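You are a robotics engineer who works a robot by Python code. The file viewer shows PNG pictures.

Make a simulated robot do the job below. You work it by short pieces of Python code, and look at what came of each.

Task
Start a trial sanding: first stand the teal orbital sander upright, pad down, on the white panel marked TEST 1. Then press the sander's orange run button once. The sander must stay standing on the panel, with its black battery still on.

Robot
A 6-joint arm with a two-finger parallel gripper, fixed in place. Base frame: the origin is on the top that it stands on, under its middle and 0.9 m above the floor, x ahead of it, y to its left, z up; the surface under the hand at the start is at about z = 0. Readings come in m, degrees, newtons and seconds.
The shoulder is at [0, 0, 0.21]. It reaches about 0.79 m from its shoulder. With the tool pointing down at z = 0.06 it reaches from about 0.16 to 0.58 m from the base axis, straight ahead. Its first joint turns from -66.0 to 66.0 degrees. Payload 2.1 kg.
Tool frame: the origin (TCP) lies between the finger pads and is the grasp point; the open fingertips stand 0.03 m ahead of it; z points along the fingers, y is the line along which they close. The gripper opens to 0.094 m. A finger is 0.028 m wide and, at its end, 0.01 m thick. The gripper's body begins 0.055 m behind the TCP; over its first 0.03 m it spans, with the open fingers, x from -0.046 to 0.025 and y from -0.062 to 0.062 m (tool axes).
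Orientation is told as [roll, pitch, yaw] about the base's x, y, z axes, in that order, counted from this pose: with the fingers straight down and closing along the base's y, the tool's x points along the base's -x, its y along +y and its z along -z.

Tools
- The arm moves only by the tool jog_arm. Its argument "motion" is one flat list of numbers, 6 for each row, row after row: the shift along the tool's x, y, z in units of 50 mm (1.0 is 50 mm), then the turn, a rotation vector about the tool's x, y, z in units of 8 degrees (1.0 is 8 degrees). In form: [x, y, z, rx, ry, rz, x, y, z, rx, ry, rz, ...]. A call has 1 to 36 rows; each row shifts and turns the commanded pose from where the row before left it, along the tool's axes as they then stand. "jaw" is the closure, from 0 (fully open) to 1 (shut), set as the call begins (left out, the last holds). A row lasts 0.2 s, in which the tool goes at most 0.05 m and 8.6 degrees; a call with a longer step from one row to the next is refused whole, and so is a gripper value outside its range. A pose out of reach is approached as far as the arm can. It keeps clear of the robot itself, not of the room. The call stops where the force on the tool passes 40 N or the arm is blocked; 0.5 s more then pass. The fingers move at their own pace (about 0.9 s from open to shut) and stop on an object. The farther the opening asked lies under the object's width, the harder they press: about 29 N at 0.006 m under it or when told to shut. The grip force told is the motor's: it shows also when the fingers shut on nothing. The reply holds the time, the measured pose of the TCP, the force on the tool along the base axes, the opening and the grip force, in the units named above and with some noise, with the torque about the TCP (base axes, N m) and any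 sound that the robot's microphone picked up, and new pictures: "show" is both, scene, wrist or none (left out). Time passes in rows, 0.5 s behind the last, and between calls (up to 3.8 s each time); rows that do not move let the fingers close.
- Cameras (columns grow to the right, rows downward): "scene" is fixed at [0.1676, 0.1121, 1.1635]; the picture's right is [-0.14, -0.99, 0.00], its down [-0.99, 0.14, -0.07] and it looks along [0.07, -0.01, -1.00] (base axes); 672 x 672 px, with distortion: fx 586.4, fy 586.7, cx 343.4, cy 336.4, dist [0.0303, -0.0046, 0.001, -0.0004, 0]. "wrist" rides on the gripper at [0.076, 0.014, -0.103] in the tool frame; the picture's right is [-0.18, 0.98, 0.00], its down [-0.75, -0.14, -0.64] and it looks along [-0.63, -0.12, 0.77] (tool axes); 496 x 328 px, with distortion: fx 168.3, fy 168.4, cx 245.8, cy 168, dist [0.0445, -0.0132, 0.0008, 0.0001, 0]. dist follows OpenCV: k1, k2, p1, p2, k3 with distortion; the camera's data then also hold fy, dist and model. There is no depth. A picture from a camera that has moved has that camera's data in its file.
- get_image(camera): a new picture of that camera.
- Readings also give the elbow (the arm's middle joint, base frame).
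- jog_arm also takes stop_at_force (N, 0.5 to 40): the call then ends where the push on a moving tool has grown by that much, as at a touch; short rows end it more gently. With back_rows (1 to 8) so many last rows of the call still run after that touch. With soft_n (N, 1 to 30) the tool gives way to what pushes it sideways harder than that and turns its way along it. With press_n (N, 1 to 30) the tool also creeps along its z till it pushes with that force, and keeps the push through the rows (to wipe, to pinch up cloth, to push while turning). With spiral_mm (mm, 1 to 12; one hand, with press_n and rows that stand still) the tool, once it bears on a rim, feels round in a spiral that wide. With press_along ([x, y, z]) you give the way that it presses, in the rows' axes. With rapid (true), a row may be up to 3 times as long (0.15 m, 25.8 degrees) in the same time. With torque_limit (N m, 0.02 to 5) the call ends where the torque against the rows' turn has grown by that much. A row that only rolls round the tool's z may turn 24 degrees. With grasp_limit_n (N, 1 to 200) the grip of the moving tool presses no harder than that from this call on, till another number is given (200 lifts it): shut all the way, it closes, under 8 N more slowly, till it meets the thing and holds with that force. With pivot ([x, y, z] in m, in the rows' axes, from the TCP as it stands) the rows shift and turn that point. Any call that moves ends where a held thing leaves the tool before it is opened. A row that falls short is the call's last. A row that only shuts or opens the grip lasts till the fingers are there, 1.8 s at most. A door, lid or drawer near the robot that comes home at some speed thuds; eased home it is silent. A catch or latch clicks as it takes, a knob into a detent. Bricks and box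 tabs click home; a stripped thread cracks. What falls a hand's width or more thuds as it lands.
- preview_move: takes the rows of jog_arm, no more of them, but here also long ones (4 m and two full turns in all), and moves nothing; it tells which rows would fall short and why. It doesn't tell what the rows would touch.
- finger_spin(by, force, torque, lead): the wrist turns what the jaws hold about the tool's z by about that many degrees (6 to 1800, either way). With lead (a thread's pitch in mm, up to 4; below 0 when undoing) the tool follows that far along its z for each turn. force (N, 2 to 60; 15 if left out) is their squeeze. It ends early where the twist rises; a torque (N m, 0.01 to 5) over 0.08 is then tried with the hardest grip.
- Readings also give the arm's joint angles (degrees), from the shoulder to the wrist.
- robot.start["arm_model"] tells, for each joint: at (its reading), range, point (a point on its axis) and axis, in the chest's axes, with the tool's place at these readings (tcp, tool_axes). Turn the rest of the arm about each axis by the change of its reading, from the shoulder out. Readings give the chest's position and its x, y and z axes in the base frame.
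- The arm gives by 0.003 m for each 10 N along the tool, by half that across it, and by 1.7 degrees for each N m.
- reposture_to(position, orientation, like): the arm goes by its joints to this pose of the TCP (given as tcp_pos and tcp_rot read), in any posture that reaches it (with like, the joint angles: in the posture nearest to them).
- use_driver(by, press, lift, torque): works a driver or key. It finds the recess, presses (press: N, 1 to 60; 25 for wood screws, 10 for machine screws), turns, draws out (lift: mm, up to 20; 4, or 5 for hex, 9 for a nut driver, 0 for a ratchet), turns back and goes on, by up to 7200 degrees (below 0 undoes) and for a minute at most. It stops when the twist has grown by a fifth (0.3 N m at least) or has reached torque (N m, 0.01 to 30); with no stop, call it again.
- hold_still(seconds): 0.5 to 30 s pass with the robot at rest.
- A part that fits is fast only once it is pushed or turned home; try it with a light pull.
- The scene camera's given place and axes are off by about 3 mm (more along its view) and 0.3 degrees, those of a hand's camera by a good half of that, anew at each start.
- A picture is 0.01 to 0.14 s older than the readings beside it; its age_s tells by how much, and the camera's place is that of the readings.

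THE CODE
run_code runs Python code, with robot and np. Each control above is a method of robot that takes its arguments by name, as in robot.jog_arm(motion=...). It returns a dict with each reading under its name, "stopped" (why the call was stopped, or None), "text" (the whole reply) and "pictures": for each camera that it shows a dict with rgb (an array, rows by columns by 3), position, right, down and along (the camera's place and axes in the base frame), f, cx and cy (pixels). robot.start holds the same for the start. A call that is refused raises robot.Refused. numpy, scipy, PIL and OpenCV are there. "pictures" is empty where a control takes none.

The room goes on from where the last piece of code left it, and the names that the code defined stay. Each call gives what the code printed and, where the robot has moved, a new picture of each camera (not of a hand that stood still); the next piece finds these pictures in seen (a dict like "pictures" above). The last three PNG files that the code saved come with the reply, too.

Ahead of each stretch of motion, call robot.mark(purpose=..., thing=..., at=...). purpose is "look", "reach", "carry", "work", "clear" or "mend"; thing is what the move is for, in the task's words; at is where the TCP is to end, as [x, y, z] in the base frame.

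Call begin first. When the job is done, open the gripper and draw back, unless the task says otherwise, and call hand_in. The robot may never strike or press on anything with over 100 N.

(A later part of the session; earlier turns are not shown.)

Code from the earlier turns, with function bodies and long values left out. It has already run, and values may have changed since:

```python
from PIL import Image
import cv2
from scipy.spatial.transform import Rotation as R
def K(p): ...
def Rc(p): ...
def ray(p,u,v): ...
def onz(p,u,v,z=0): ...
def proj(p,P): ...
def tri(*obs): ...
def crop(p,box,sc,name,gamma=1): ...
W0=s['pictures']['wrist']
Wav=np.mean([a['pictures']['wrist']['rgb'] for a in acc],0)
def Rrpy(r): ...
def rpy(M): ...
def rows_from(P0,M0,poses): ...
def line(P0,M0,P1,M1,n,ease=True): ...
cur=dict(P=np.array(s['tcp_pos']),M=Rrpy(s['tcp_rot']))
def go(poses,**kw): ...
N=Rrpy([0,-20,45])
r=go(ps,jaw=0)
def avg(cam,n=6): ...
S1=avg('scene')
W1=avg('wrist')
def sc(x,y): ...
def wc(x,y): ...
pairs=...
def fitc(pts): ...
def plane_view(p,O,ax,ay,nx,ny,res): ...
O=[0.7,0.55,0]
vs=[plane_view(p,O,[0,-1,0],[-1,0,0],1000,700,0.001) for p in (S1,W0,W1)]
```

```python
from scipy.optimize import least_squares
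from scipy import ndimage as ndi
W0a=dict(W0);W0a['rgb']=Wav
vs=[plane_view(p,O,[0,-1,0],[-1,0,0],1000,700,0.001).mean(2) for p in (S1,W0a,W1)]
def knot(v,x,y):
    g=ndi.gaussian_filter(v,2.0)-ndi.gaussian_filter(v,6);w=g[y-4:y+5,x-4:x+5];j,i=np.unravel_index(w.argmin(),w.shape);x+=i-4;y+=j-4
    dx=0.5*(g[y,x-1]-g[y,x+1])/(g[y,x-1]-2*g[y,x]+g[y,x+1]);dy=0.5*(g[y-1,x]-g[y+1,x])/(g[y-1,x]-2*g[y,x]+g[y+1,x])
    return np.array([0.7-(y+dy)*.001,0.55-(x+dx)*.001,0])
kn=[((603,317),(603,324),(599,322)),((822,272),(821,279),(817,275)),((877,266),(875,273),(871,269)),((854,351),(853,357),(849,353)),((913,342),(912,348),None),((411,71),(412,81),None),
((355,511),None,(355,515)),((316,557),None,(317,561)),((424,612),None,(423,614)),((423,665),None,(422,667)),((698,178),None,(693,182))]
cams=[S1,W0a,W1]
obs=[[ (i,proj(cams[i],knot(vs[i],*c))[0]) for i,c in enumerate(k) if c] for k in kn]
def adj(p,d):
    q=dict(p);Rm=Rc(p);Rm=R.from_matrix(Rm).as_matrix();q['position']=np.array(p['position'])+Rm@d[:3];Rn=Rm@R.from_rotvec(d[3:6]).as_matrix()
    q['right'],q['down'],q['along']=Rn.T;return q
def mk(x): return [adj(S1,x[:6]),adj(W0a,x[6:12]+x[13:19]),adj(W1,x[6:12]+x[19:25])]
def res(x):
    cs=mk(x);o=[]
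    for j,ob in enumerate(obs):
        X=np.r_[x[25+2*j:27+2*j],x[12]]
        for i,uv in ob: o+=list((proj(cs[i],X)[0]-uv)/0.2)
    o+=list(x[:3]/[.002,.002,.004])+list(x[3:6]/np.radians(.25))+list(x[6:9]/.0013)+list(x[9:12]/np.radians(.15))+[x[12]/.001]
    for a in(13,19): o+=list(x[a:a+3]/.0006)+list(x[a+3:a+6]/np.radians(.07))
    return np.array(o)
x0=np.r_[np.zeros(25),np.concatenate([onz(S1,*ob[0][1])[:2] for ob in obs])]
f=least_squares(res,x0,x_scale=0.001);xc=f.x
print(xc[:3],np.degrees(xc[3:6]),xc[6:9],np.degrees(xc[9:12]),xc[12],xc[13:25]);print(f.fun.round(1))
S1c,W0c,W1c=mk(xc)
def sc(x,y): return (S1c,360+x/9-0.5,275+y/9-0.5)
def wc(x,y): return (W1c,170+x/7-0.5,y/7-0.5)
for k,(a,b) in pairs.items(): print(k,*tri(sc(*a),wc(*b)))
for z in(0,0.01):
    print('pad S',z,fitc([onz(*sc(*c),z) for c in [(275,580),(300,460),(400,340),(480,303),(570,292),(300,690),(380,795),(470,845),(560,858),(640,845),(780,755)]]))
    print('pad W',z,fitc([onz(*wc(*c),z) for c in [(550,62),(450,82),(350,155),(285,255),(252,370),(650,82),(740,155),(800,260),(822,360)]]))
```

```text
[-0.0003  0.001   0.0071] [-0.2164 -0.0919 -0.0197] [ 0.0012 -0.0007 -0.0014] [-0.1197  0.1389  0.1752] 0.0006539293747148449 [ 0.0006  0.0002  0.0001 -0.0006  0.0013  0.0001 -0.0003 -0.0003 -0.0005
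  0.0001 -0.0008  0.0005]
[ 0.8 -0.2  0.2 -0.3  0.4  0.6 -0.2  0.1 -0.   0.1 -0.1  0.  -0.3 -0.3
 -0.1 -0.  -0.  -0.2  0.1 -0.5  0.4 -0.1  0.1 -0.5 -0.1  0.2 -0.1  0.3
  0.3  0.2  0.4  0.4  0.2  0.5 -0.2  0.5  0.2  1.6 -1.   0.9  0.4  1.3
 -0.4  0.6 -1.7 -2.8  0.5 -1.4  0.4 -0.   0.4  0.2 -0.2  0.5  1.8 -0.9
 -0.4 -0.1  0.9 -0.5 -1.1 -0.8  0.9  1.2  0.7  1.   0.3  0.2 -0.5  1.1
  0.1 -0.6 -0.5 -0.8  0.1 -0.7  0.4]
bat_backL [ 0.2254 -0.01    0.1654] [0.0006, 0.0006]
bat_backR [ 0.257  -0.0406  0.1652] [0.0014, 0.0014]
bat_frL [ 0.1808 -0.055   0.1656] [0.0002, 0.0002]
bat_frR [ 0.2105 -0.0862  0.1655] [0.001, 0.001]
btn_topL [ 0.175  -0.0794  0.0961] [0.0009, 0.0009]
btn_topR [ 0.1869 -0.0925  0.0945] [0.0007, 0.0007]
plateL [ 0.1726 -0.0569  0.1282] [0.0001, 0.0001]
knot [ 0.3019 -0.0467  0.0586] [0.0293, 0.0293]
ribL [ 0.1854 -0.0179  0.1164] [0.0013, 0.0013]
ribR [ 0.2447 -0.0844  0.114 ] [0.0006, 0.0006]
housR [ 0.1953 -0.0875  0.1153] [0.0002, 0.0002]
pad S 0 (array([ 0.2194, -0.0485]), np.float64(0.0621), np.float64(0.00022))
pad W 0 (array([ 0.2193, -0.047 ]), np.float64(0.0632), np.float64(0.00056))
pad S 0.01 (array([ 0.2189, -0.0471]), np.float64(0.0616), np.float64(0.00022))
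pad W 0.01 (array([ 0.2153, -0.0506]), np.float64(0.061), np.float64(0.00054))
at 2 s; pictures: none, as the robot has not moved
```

```python
from PIL import ImageDraw
C=np.array([0.2187,-0.0477,0]);u=np.array([1,1,0])/2**.5;w=np.array([-1,1,0])/2**.5;ez=np.array([0,0,1.])
def circ(C,r,z,n=90):
    a=np.linspace(0,2*np.pi,n);return np.c_[C[0]+r*np.cos(a),C[1]+r*np.sin(a),np.full(n,z)]
def overlay(p,box,scl,curves,name,gamma=0.55):
    a=(255*(p['rgb']/255.)**gamma).astype(np.uint8)
    im=Image.fromarray(a).crop(box).resize(((box[2]-box[0])*scl,(box[3]-box[1])*scl),Image.BICUBIC);d=ImageDraw.Draw(im)
    for pts,col in curves:
        uv=(proj(p,pts)+0.5-box[:2])*scl
        for x,y in uv: d.ellipse([x-1.5,y-1.5,x+1.5,y+1.5],fill=col)
    im.save(name)
cv=[(circ(C,.0625,0),'red'),(circ(C,.043,.118),'yellow'),(circ(C,.043,.105),'magenta'),(circ(C,.031,.04),'white')]
overlay(S1c,(385,298,465,378),13,cv,'a.png');overlay(W1c,(190,0,310,170),8,cv,'b.png');overlay(W0c,(30,0,180,50),10,cv,'c.png')
for n,c in dict(ribL=(826,740),ribR=(336,798),headL=(816,740),headR=(346,780),neckL=(708,490),neckR=(380,560),skL=(796,440),skR=(277,450)).items():
    o,d=ray(*wc(*c));X=o+d*((C-o)@u)/(d@u);dh=d[:2]/np.linalg.norm(d[:2]);e=(C-o)[:2]
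    print(n,(X-C)@w,X[2],'tangent r',e[0]*dh[1]-e[1]*dh[0])
for n,c in dict(L1=(432,632),L2=(462,680),L3=(503,722),L4=(558,750),L5=(620,762),R1=(735,346),R2=(797,388),R3=(832,437),R0=(680,322)).items():
    X=onz(*sc(*c),0.115)-C;print(n,X@u,X@w,np.hypot(X[0],X[1]))
```

```text
ribL 0.04389640963728061 0.1141189486067006 tangent r 0.04262518932449287
ribR -0.046418178780066745 0.10508388342404443 tangent r -0.043813945299170744
headL 0.04224017416236762 0.11364338394466145 tangent r 0.04111897757059106
headR -0.04449259659967286 0.10069323497220181 tangent r -0.04216065815903158
neckL 0.0339562323917898 0.03453770147278057 tangent r 0.03341651328980164
neckR -0.03744803476687706 0.03415157793317916 tangent r -0.035959591193691
skL 0.05400976804358764 0.024072958883128326 tangent r 0.051547277088336445
skR -0.0628556212385443 -0.01743951637374702 tangent r -0.05713994238174627
L1 0.020591543579299796 0.03813032707203268 0.04333513020170115
L2 0.010206077669808168 0.04214503872536311 0.04336321379423478
L3 -0.0011830869984680648 0.043895030427917626 0.04391097119301461
L4 -0.013105299499828188 0.041763720916306354 0.04377164904084974
L5 -0.02423340868293844 0.03627329237498206 0.04362350096123932
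R1 0.006789851708033065 -0.043566083476187595 0.0440920141938563
R2 -0.007947370716120408 -0.04426560582132275 0.04497337612441578
R3 -0.019244115631349402 -0.04062234832709458 0.044950096440837035
R0 0.018305647748047285 -0.040824155471590205 0.044740456071034385
at 2 s; pictures: a.png, b.png, c.png
```

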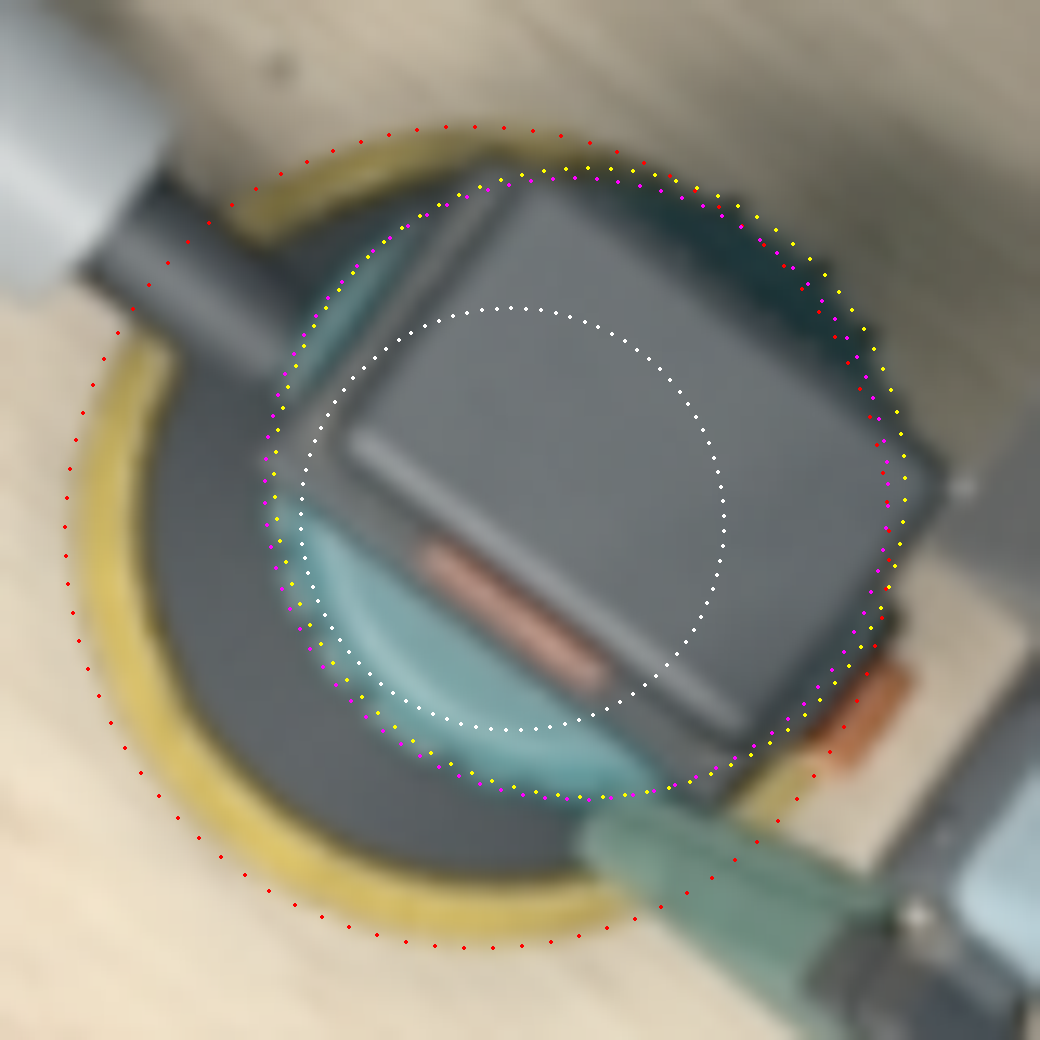

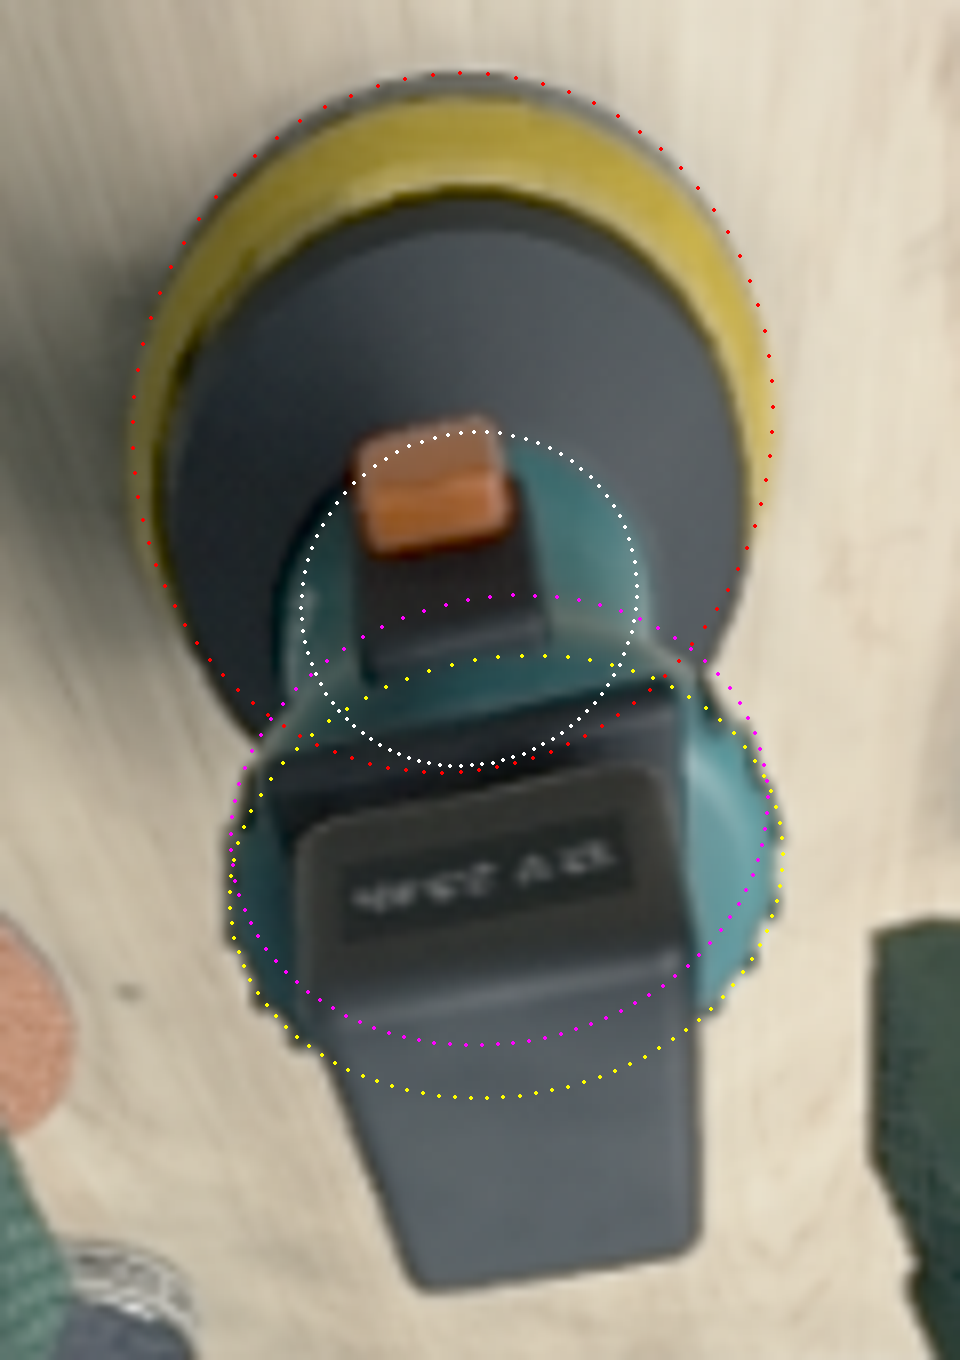

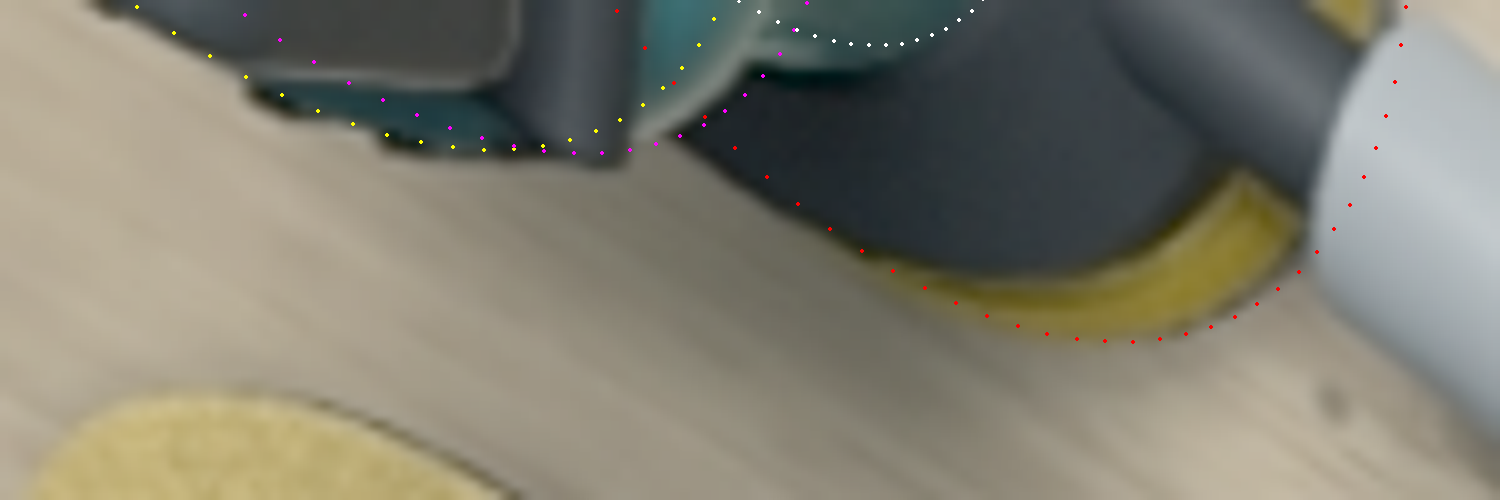

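```python
Pm=np.array(r['tcp_pos']);Mm=Rrpy(r['tcp_rot'])
def tool(pts,P=None,M=None): return (Pm if P is None else P)+np.array(pts)@(Mm if M is None else M).T
cv=[]
for sy in(-1,1):
    cv.append((tool([[0,sy*.047,z] for z in np.arange(-.05,.0301,.005)]),'red'))
    cv.append((tool([[x,sy*.047,.03] for x in np.arange(-.014,.0141,.002)]),'yellow'))
    cv.append((tool([[x,sy*.047,.0] for x in np.arange(-.014,.0141,.002)]),'white'))
overlay(W1c,(120,90,370,220),6,cv,'a.png')
print((W1c['position']-Pm)@Mm)
# panel
v=plane_view(S1c,[0.75,0.62,0.018],[0,-1,0],[-1,0,0],500,480,0.001)
m=((v.min(2)>175)&(v.max(2)-v.min(2)<22)).astype(np.uint8);m=ndi.binary_fill_holes(ndi.binary_closing(m,iterations=3));l,n=ndi.label(m);m=(l==l[240,250]).astype(np.uint8)
rect=cv2.minAreaRect(cv2.findNonZero(m));print(rect)
PC=np.array([0.75-rect[0][1]*.001,0.62-rect[0][0]*.001,0]);print(PC,np.hypot(*PC[:2]),np.degrees(np.arctan2(PC[1],PC[0])))
corn=np.array([[0.75-y*.001,0.62-x*.001,0.018] for x,y in cv2.boxPoints(rect)]);print(corn)
edge=np.concatenate([np.linspace(corn[i],corn[(i+1)%4],30) for i in range(4)])
overlay(W0c,(296,0,496,180),6,[(edge,'red'),(edge*[1,1,0],'blue')],'b.png',1)
```

```text
[ 0.0766  0.0173 -0.1032]
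((243.07327270507812, 248.75531005859375), (199.51141357421875, 298.2765808105469), 59.115055084228516)
[0.5012 0.3769 0.    ] 0.6271522916674361 36.942488304180806
[[0.5103 0.5561 0.018 ]
 [0.6634 0.3001 0.018 ]
 [0.4922 0.1977 0.018 ]
 [0.3391 0.4537 0.018 ]]
at 2 s; pictures: a.png, b.png
```

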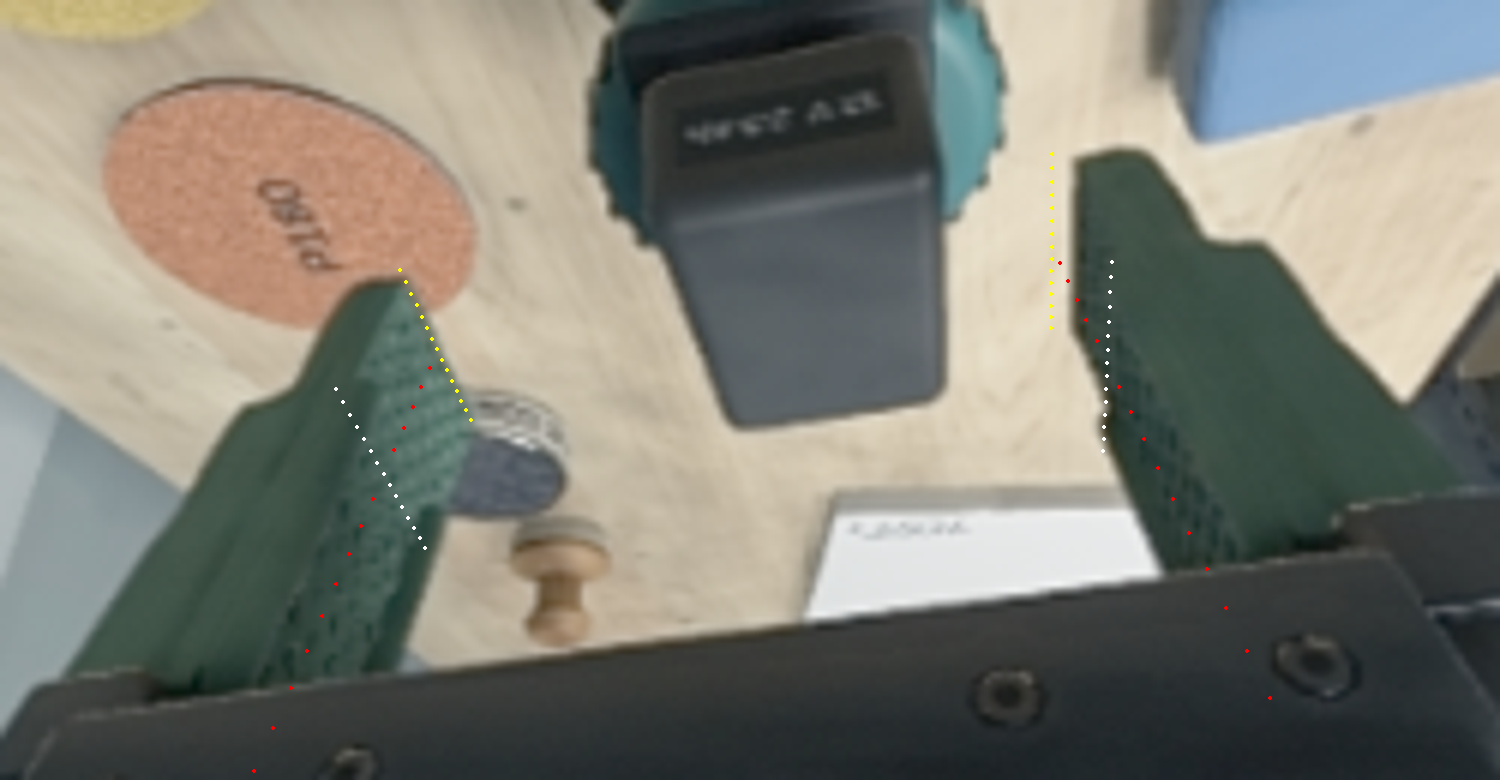

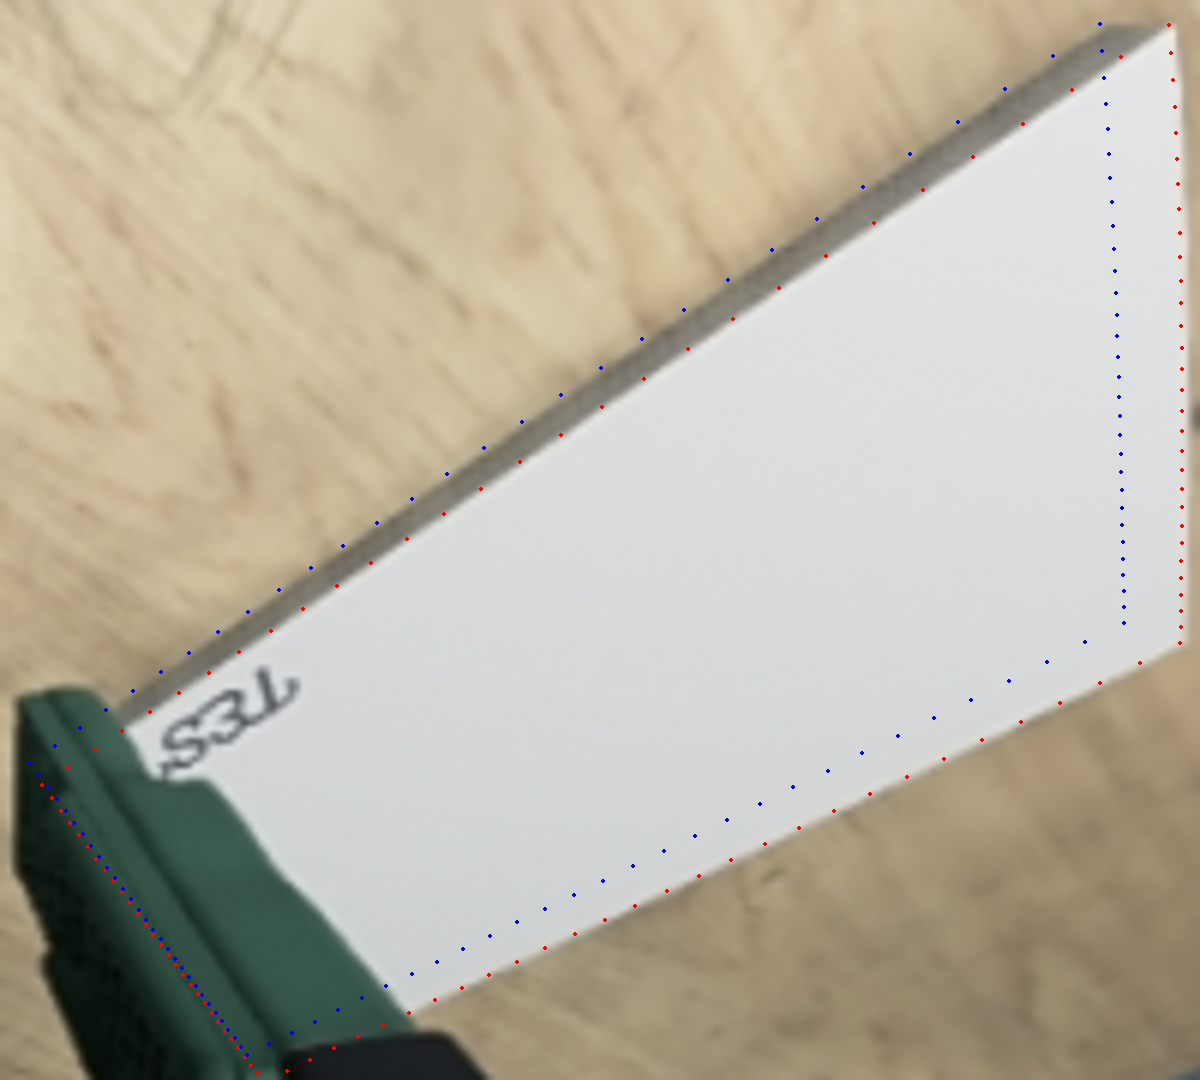

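```python
G=C+u*(-0.0048)+ez*0.1212; G=G+w*(-0.1897-G@w)
robot.mark(purpose='reach',thing='teal orbital sander',at=[float(x) for x in G])
r=go(line(cur['P'],cur['M'],G-0.038*N[:,2],N,5))
W2=avg('wrist');W2c=adj(W2,xc[6:12]);S2c=adj(avg('scene'),xc[:6])
cv=[(circ(C,.0625,0),'red'),(circ(C,.043,.118),'yellow'),(circ(C,.043,.100),'magenta')]
overlay(W2c,(130,20,370,230),5,cv,'a.png');overlay(W2c,(130,20,370,230),5,[],'b.png');overlay(S2c,(375,290,485,400),9,[],'c.png')
```

```text
clock: 3.7
tcp_pos: [0.2078, -0.0604, 0.1576]
tcp_rot: [0.0, -20.0, 44.8]
contact_force: [0.8, -0.4, 0.4]
torque: [0.01, 0.02, 0.02]
opening: 0.094
finger_force: 0.0
joint angles: [33.6, -36.0, 0.0, 106.5, 19.5, 86.1, -79.1]
elbow: [-0.1227, 0.0825, 0.4137]
joints allow a turn about the tool's z of: [250.0, -90.0]
chest position: [-0.0012, 0.0003, 0.2103]
chest axes: [[1.0, 0.0, 0.0], [0.0, 1.0, 0.0], [0.0, 0.0, 1.0]]
cmd [ 0.2071 -0.0612  0.1569] [ -0. -20.  45.]
at 4 s; pictures: scene, wrist, a.png, b.png, c.png
```

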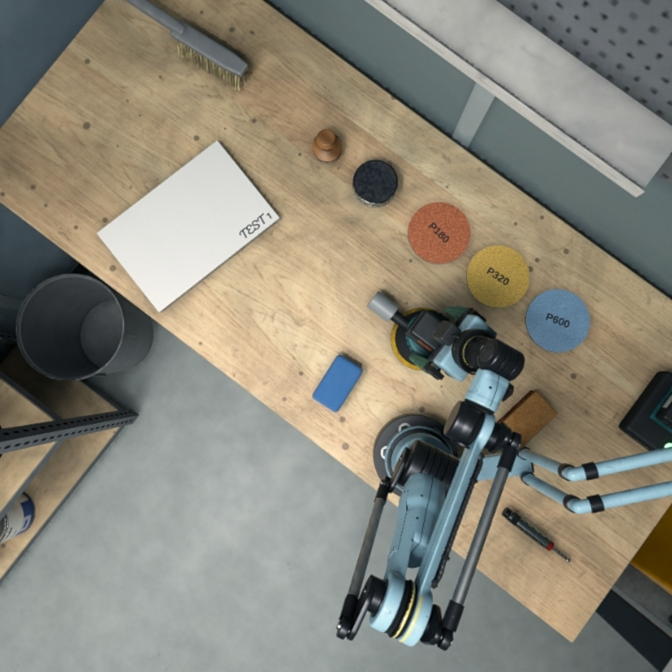

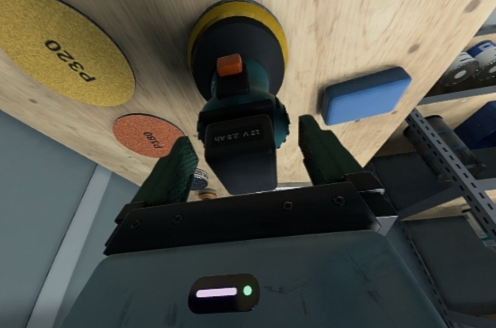

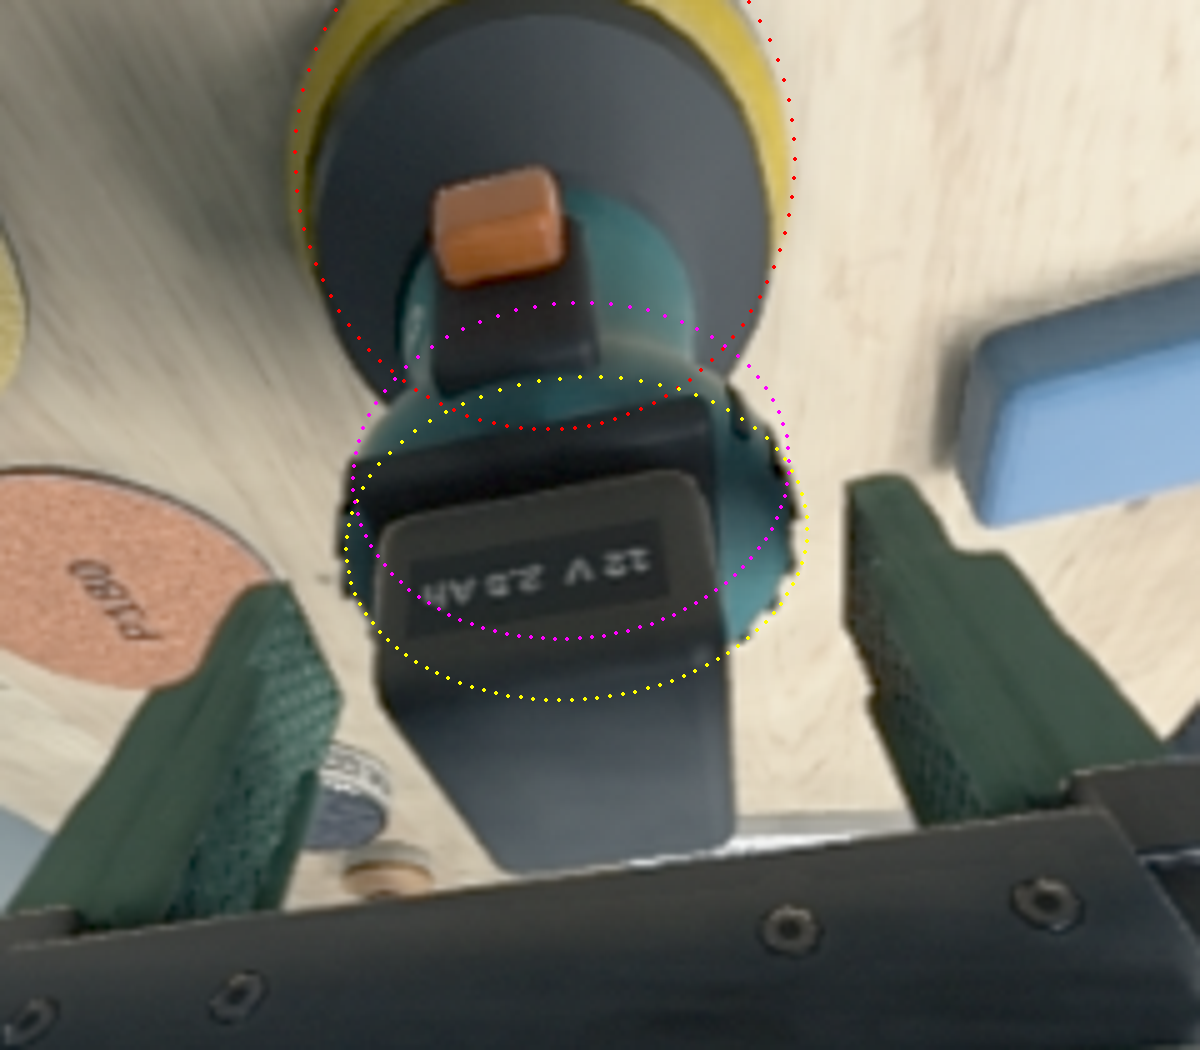

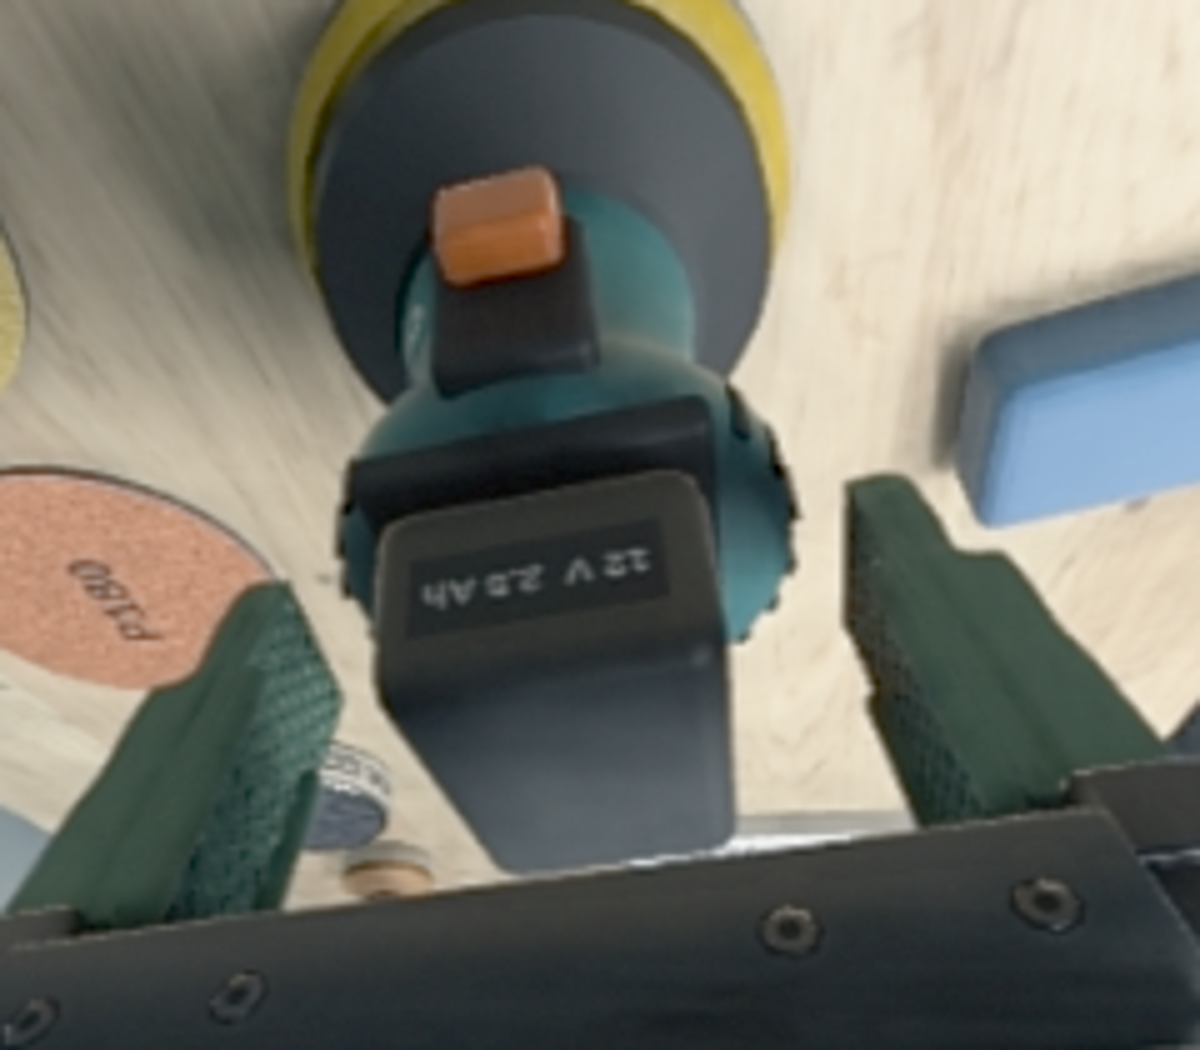

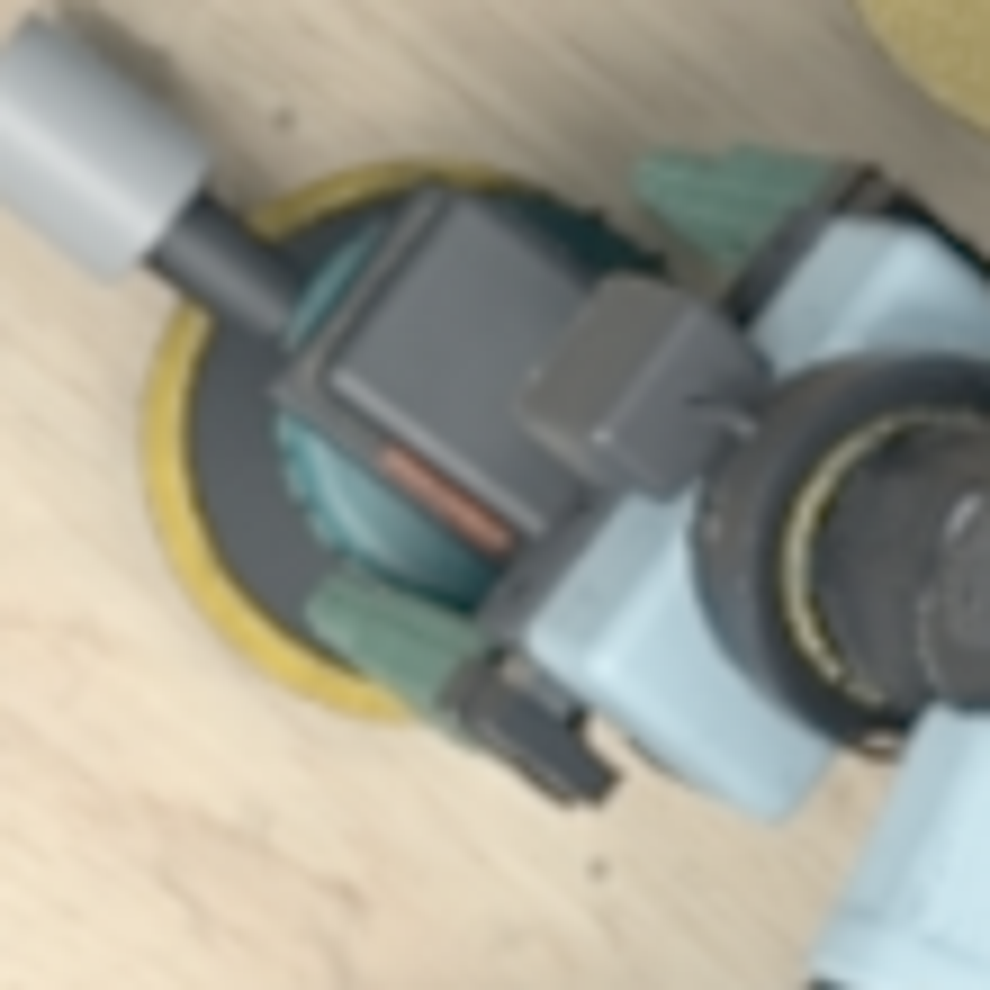

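```python
def w2(x,y): return (W2c,130+x/5-0.5,20+y/5-0.5)
def s2(x,y): return (S2c,375+x/9-0.5,290+y/9-0.5)
Pm,Mm=cur['P'],cur['M']
def loc(X): return np.array([(X-C)@u,(X-C)@w,X[2]])
print('cam in tool',(W2c['position']-Pm)@Mm)
for n,c in dict(L1=(846,484),L2=(844,625),R1=(288,582),R2=(345,700)).items():
    o,d=ray(*w2(*c));X=o+d*((Pm+0.03*Mm[:,2]-o)@Mm[:,2])/(d@Mm[:,2]);print(n,loc(X),(X-Pm)@Mm)
for n,c in dict(ribL=(802,517),ribR=(335,552)).items():
    o,d=ray(*w2(*c));dh=d[:2]/np.linalg.norm(d[:2]);e=(C-o)[:2];print(n,e[0]*dh[1]-e[1]*dh[0])
for n,c in dict(L=(545,455),R=(620,280),L2=(603,437),R2=(700,290)).items():
    print(n,[(onz(*s2(*c),z)-Pm)@Mm for z in (0.25,0.28,0.31)])
for n,(a,b) in dict(btnBL=((570,365),(548,168)),btnBR=((450,385),(435,190)),btnTL=((578,408),(556,208)),btnTR=((455,428),(436,232)),batFL=((735,842),(706,655))).items():
    X,e=tri(wc(*a),w2(*b));print(n,loc(X),e)
for uu in(-0.053,-0.055):
  for n,c in dict(bot=(492,174),top=(497,220),topback=(503,277)).items():
    o,d=ray(*w2(*c));print(uu,n,loc(o+d*((C-o)@u+uu)/(d@u)))
```

```text
cam in tool [ 0.0745  0.0166 -0.1018]
L1 [-0.0183  0.0468  0.1248] [0.0114 0.0482 0.03  ]
L2 [0.0071 0.0468 0.1341] [-0.0156  0.0482  0.03  ]
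R1 [-0.0186 -0.049   0.1247] [ 0.0118 -0.0476  0.03  ]
R2 [ 0.0062 -0.0487  0.1337] [-0.0146 -0.0474  0.03  ]
ribL 0.041945542229529696
ribR -0.04470371290845242
L [array([-0.047 ,  0.0224, -0.082 ]), array([-0.0597,  0.0266, -0.1093]), array([-0.0724,  0.0309, -0.1366])]
R [array([-0.0542, -0.0097, -0.0793]), array([-0.0667, -0.0043, -0.1067]), array([-0.0791,  0.001 , -0.1341])]
L2 [array([-0.0412,  0.0139, -0.0841]), array([-0.0541,  0.0184, -0.1113]), array([-0.067 ,  0.0229, -0.1385])]
R2 [array([-0.043 , -0.0166, -0.0834]), array([-0.0558, -0.011 , -0.1107]), array([-0.0686, -0.0055, -0.1379])]
btnBL [-0.063   0.0083  0.1028] [0.0, 0.0]
btnBR [-0.0572 -0.0097  0.0893] [0.0001, 0.0001]
btnTL [-0.06    0.0085  0.1073] [0.0003, 0.0003]
btnTR [-0.0571 -0.0094  0.1004] [0.0, 0.0]
batFL [-0.0263  0.0208  0.1597] [0.001, 0.001]
-0.053 bot [-0.053  -0.0019  0.0798]
-0.053 top [-0.053  -0.0013  0.093 ]
-0.053 topback [-0.053  -0.0007  0.1077]
-0.055 bot [-0.055  -0.0014  0.0841]
-0.055 top [-0.055  -0.0009  0.0969]
-0.055 topback [-0.055  -0.0003  0.1111]
at 4 s; pictures: none, as the robot has not moved
```

```python
G=G-w*0.0003
r=go(line(cur['P'],cur['M'],G,N,8,ease=False),stop_at_force=6,show='wrist')
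crop(r['pictures']['wrist'],(130,20,370,230),5,'a.png',0.55)
if not r['stopped']:
    r=go([(G,N)],jaw=1)
    W3c=adj(avg('wrist'),xc[6:12]);crop(W3c,(130,0,370,230),5,'b.png',0.55)
```

```text
clock: 5.7
tcp_pos: [0.2163, -0.0505, 0.1218]
tcp_rot: [0.0, -20.0, 44.8]
contact_force: [-0.2, -0.5, 0.1]
torque: [0.04, 0.01, -0.01]
opening: 0.094
finger_force: 0.0
joint angles: [30.0, -29.5, 0.0, 119.0, 19.3, 84.9, -75.7]
elbow: [-0.1069, 0.0624, 0.429]
joints allow a turn about the tool's z of: [240.0, -90.0]
chest position: [-0.0012, 0.0003, 0.2103]
chest axes: [[1.0, 0.0, 0.0], [0.0, 1.0, 0.0], [0.0, 0.0, 1.0]]
cmd [ 0.2165 -0.0522  0.1212] [ -0. -20.  45.]
clock: 7.0
tcp_pos: [0.2167, -0.0509, 0.122]
tcp_rot: [0.1, -20.0, 44.7]
contact_force: [-0.2, -0.3, -0.5]
mean force: [0.43, -0.44, 0.71]
torque: [0.03, 0.03, -0.03]
opening: 0.0854
finger_force: 29.3
joint angles: [30.1, -29.2, 0.0, 119.2, 19.3, 85.0, -75.7]
elbow: [-0.1044, 0.0622, 0.4277]
joints allow a turn about the tool's z of: [240.0, -90.0]
chest position: [-0.0012, 0.0003, 0.2103]
chest axes: [[1.0, 0.0, 0.0], [0.0, 1.0, 0.0], [0.0, 0.0, 1.0]]
cmd [ 0.2165 -0.0522  0.1212] [ -0. -20.  45.]
at 7 s; pictures: scene, wrist, a.png, b.png
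```

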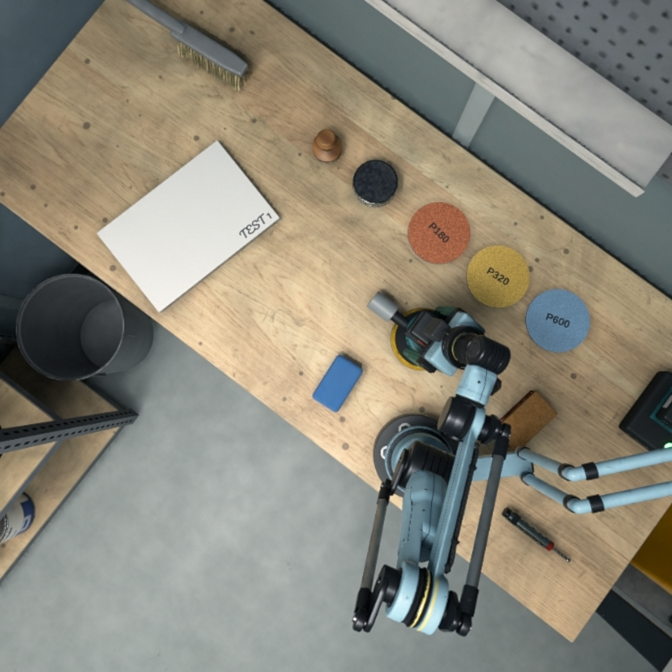

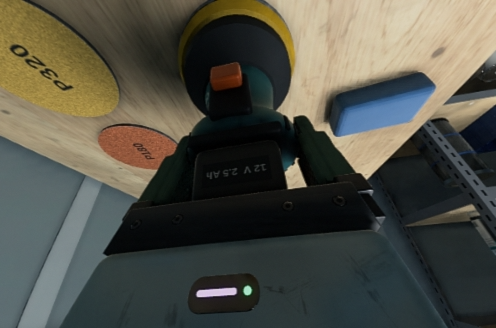

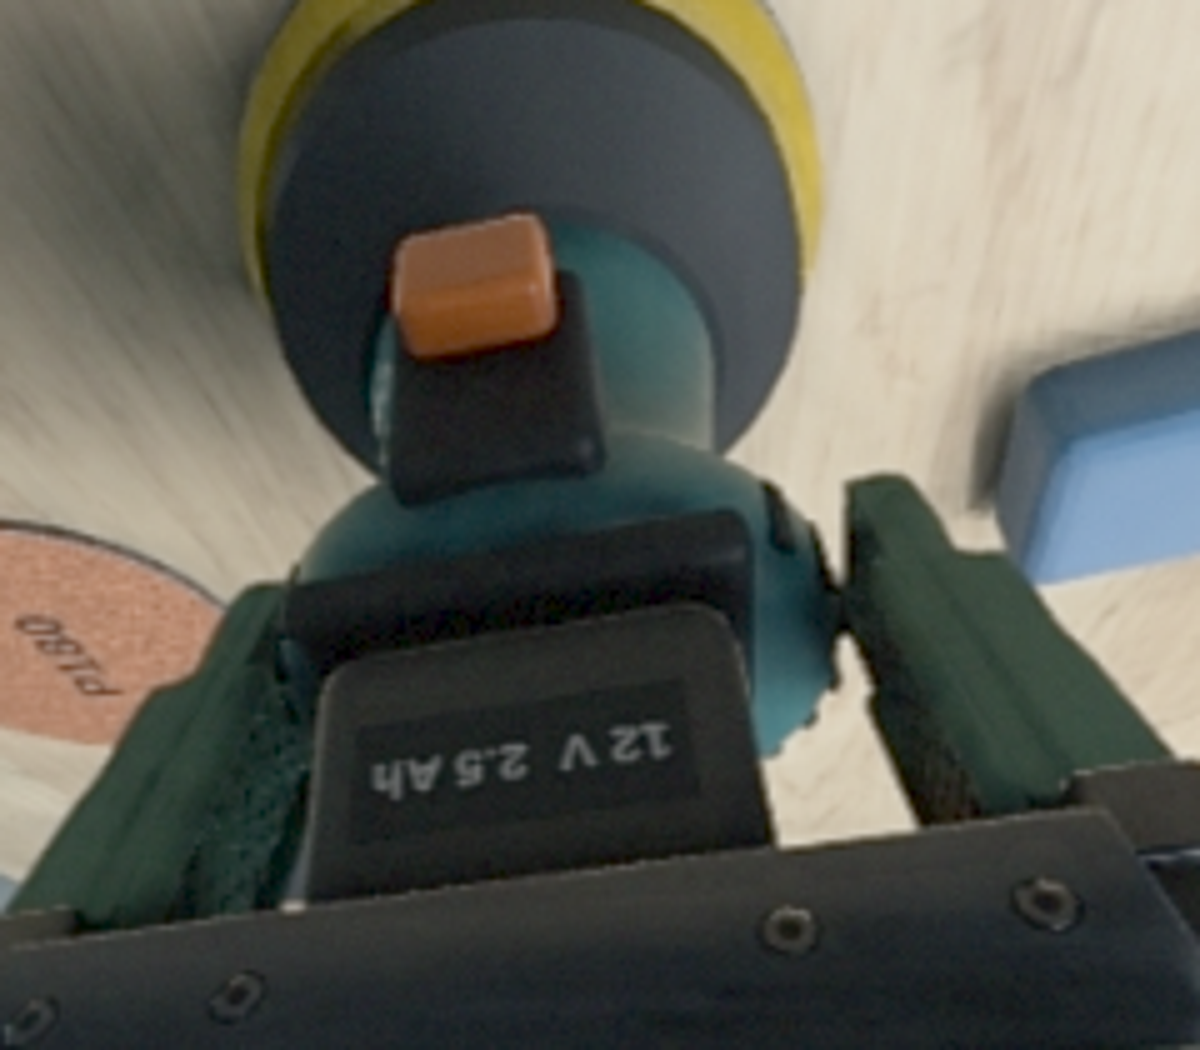

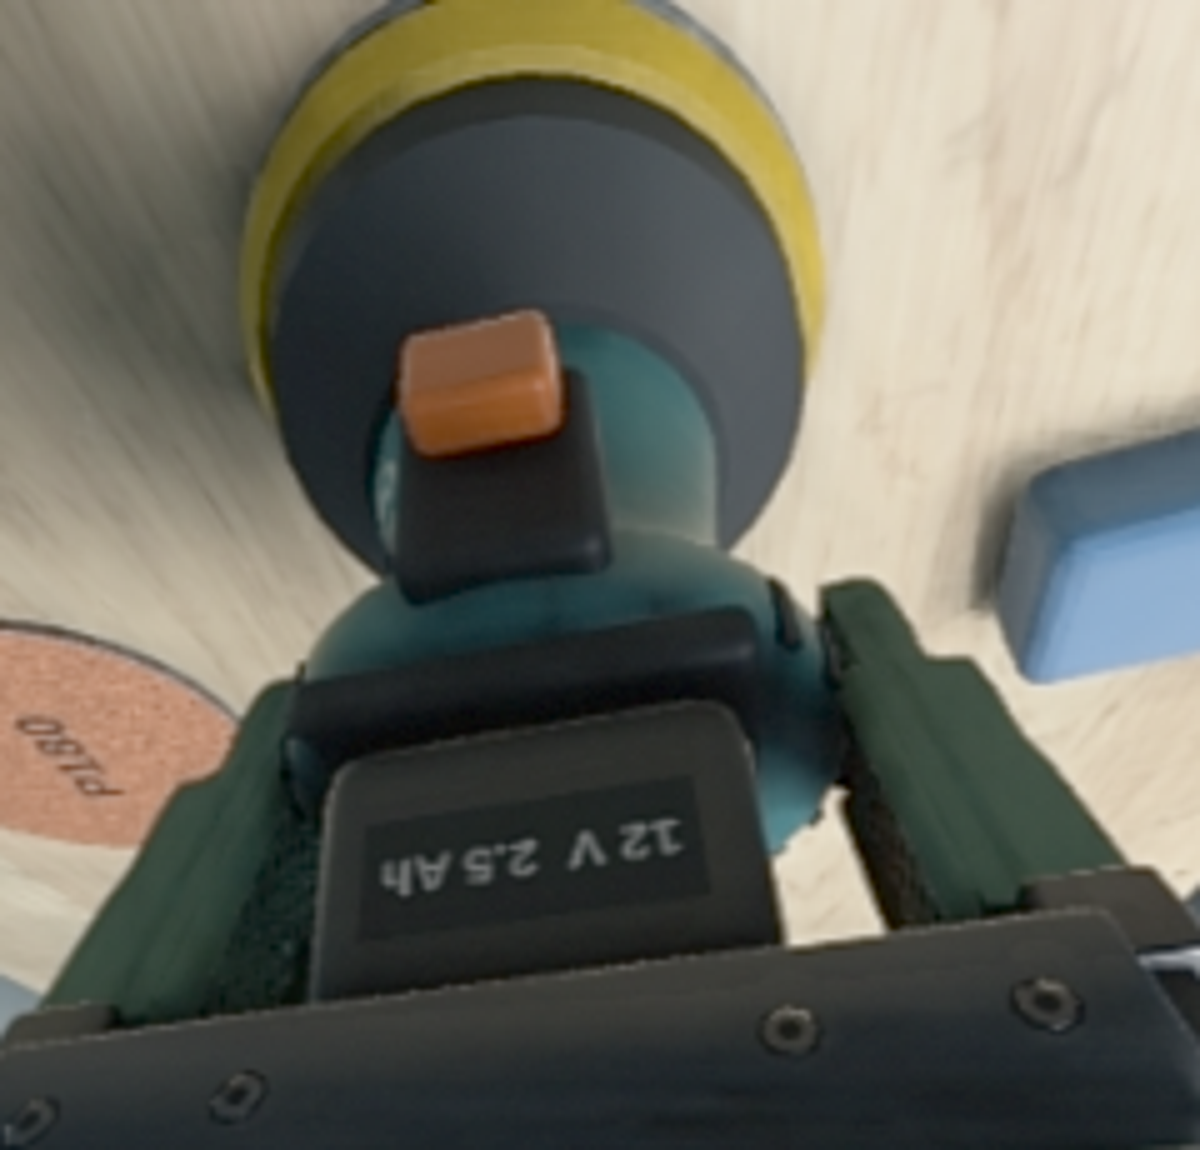

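```python
yaw2=37;u2=np.array([np.cos(np.radians(yaw2)),np.sin(np.radians(yaw2)),0]);N2=Rrpy([0,-20,yaw2])
C2=PC-0.004*u2; G2=C2-0.0048*u2+ez*(0.1212+0.016)
robot.mark(purpose='carry',thing='teal orbital sander',at=[float(x) for x in G2])
r=go([(G+ez*z+u*a,N) for z,a in [(0.004,0),(0.012,0),(0.024,0.001),(0.036,0.004),(0.045,0.009)]])
W4c=adj(avg('wrist'),xc[6:12]);crop(W4c,(130,0,370,230),5,'b.png',0.55)
```

```text
clock: 8.5
tcp_pos: [0.223, -0.045, 0.1656]
tcp_rot: [0.1, -19.9, 44.7]
contact_force: [-0.6, 0.0, -9.7]
torque: [-0.04, 0.02, 0.02]
opening: 0.0854
finger_force: 28.6
joint angles: [27.5, -35.2, 0.0, 104.7, 18.9, 84.1, -73.2]
elbow: [-0.1254, 0.0676, 0.4139]
joints allow a turn about the tool's z of: [240.0, -90.0]
chest position: [-0.0012, 0.0003, 0.2103]
chest axes: [[1.0, 0.0, -0.0001], [0.0, 1.0, 0.0], [0.0001, 0.0, 1.0]]
cmd [ 0.2228 -0.0459  0.1662] [ -0. -20.  45.]
at 9 s; pictures: scene, wrist, b.png
```

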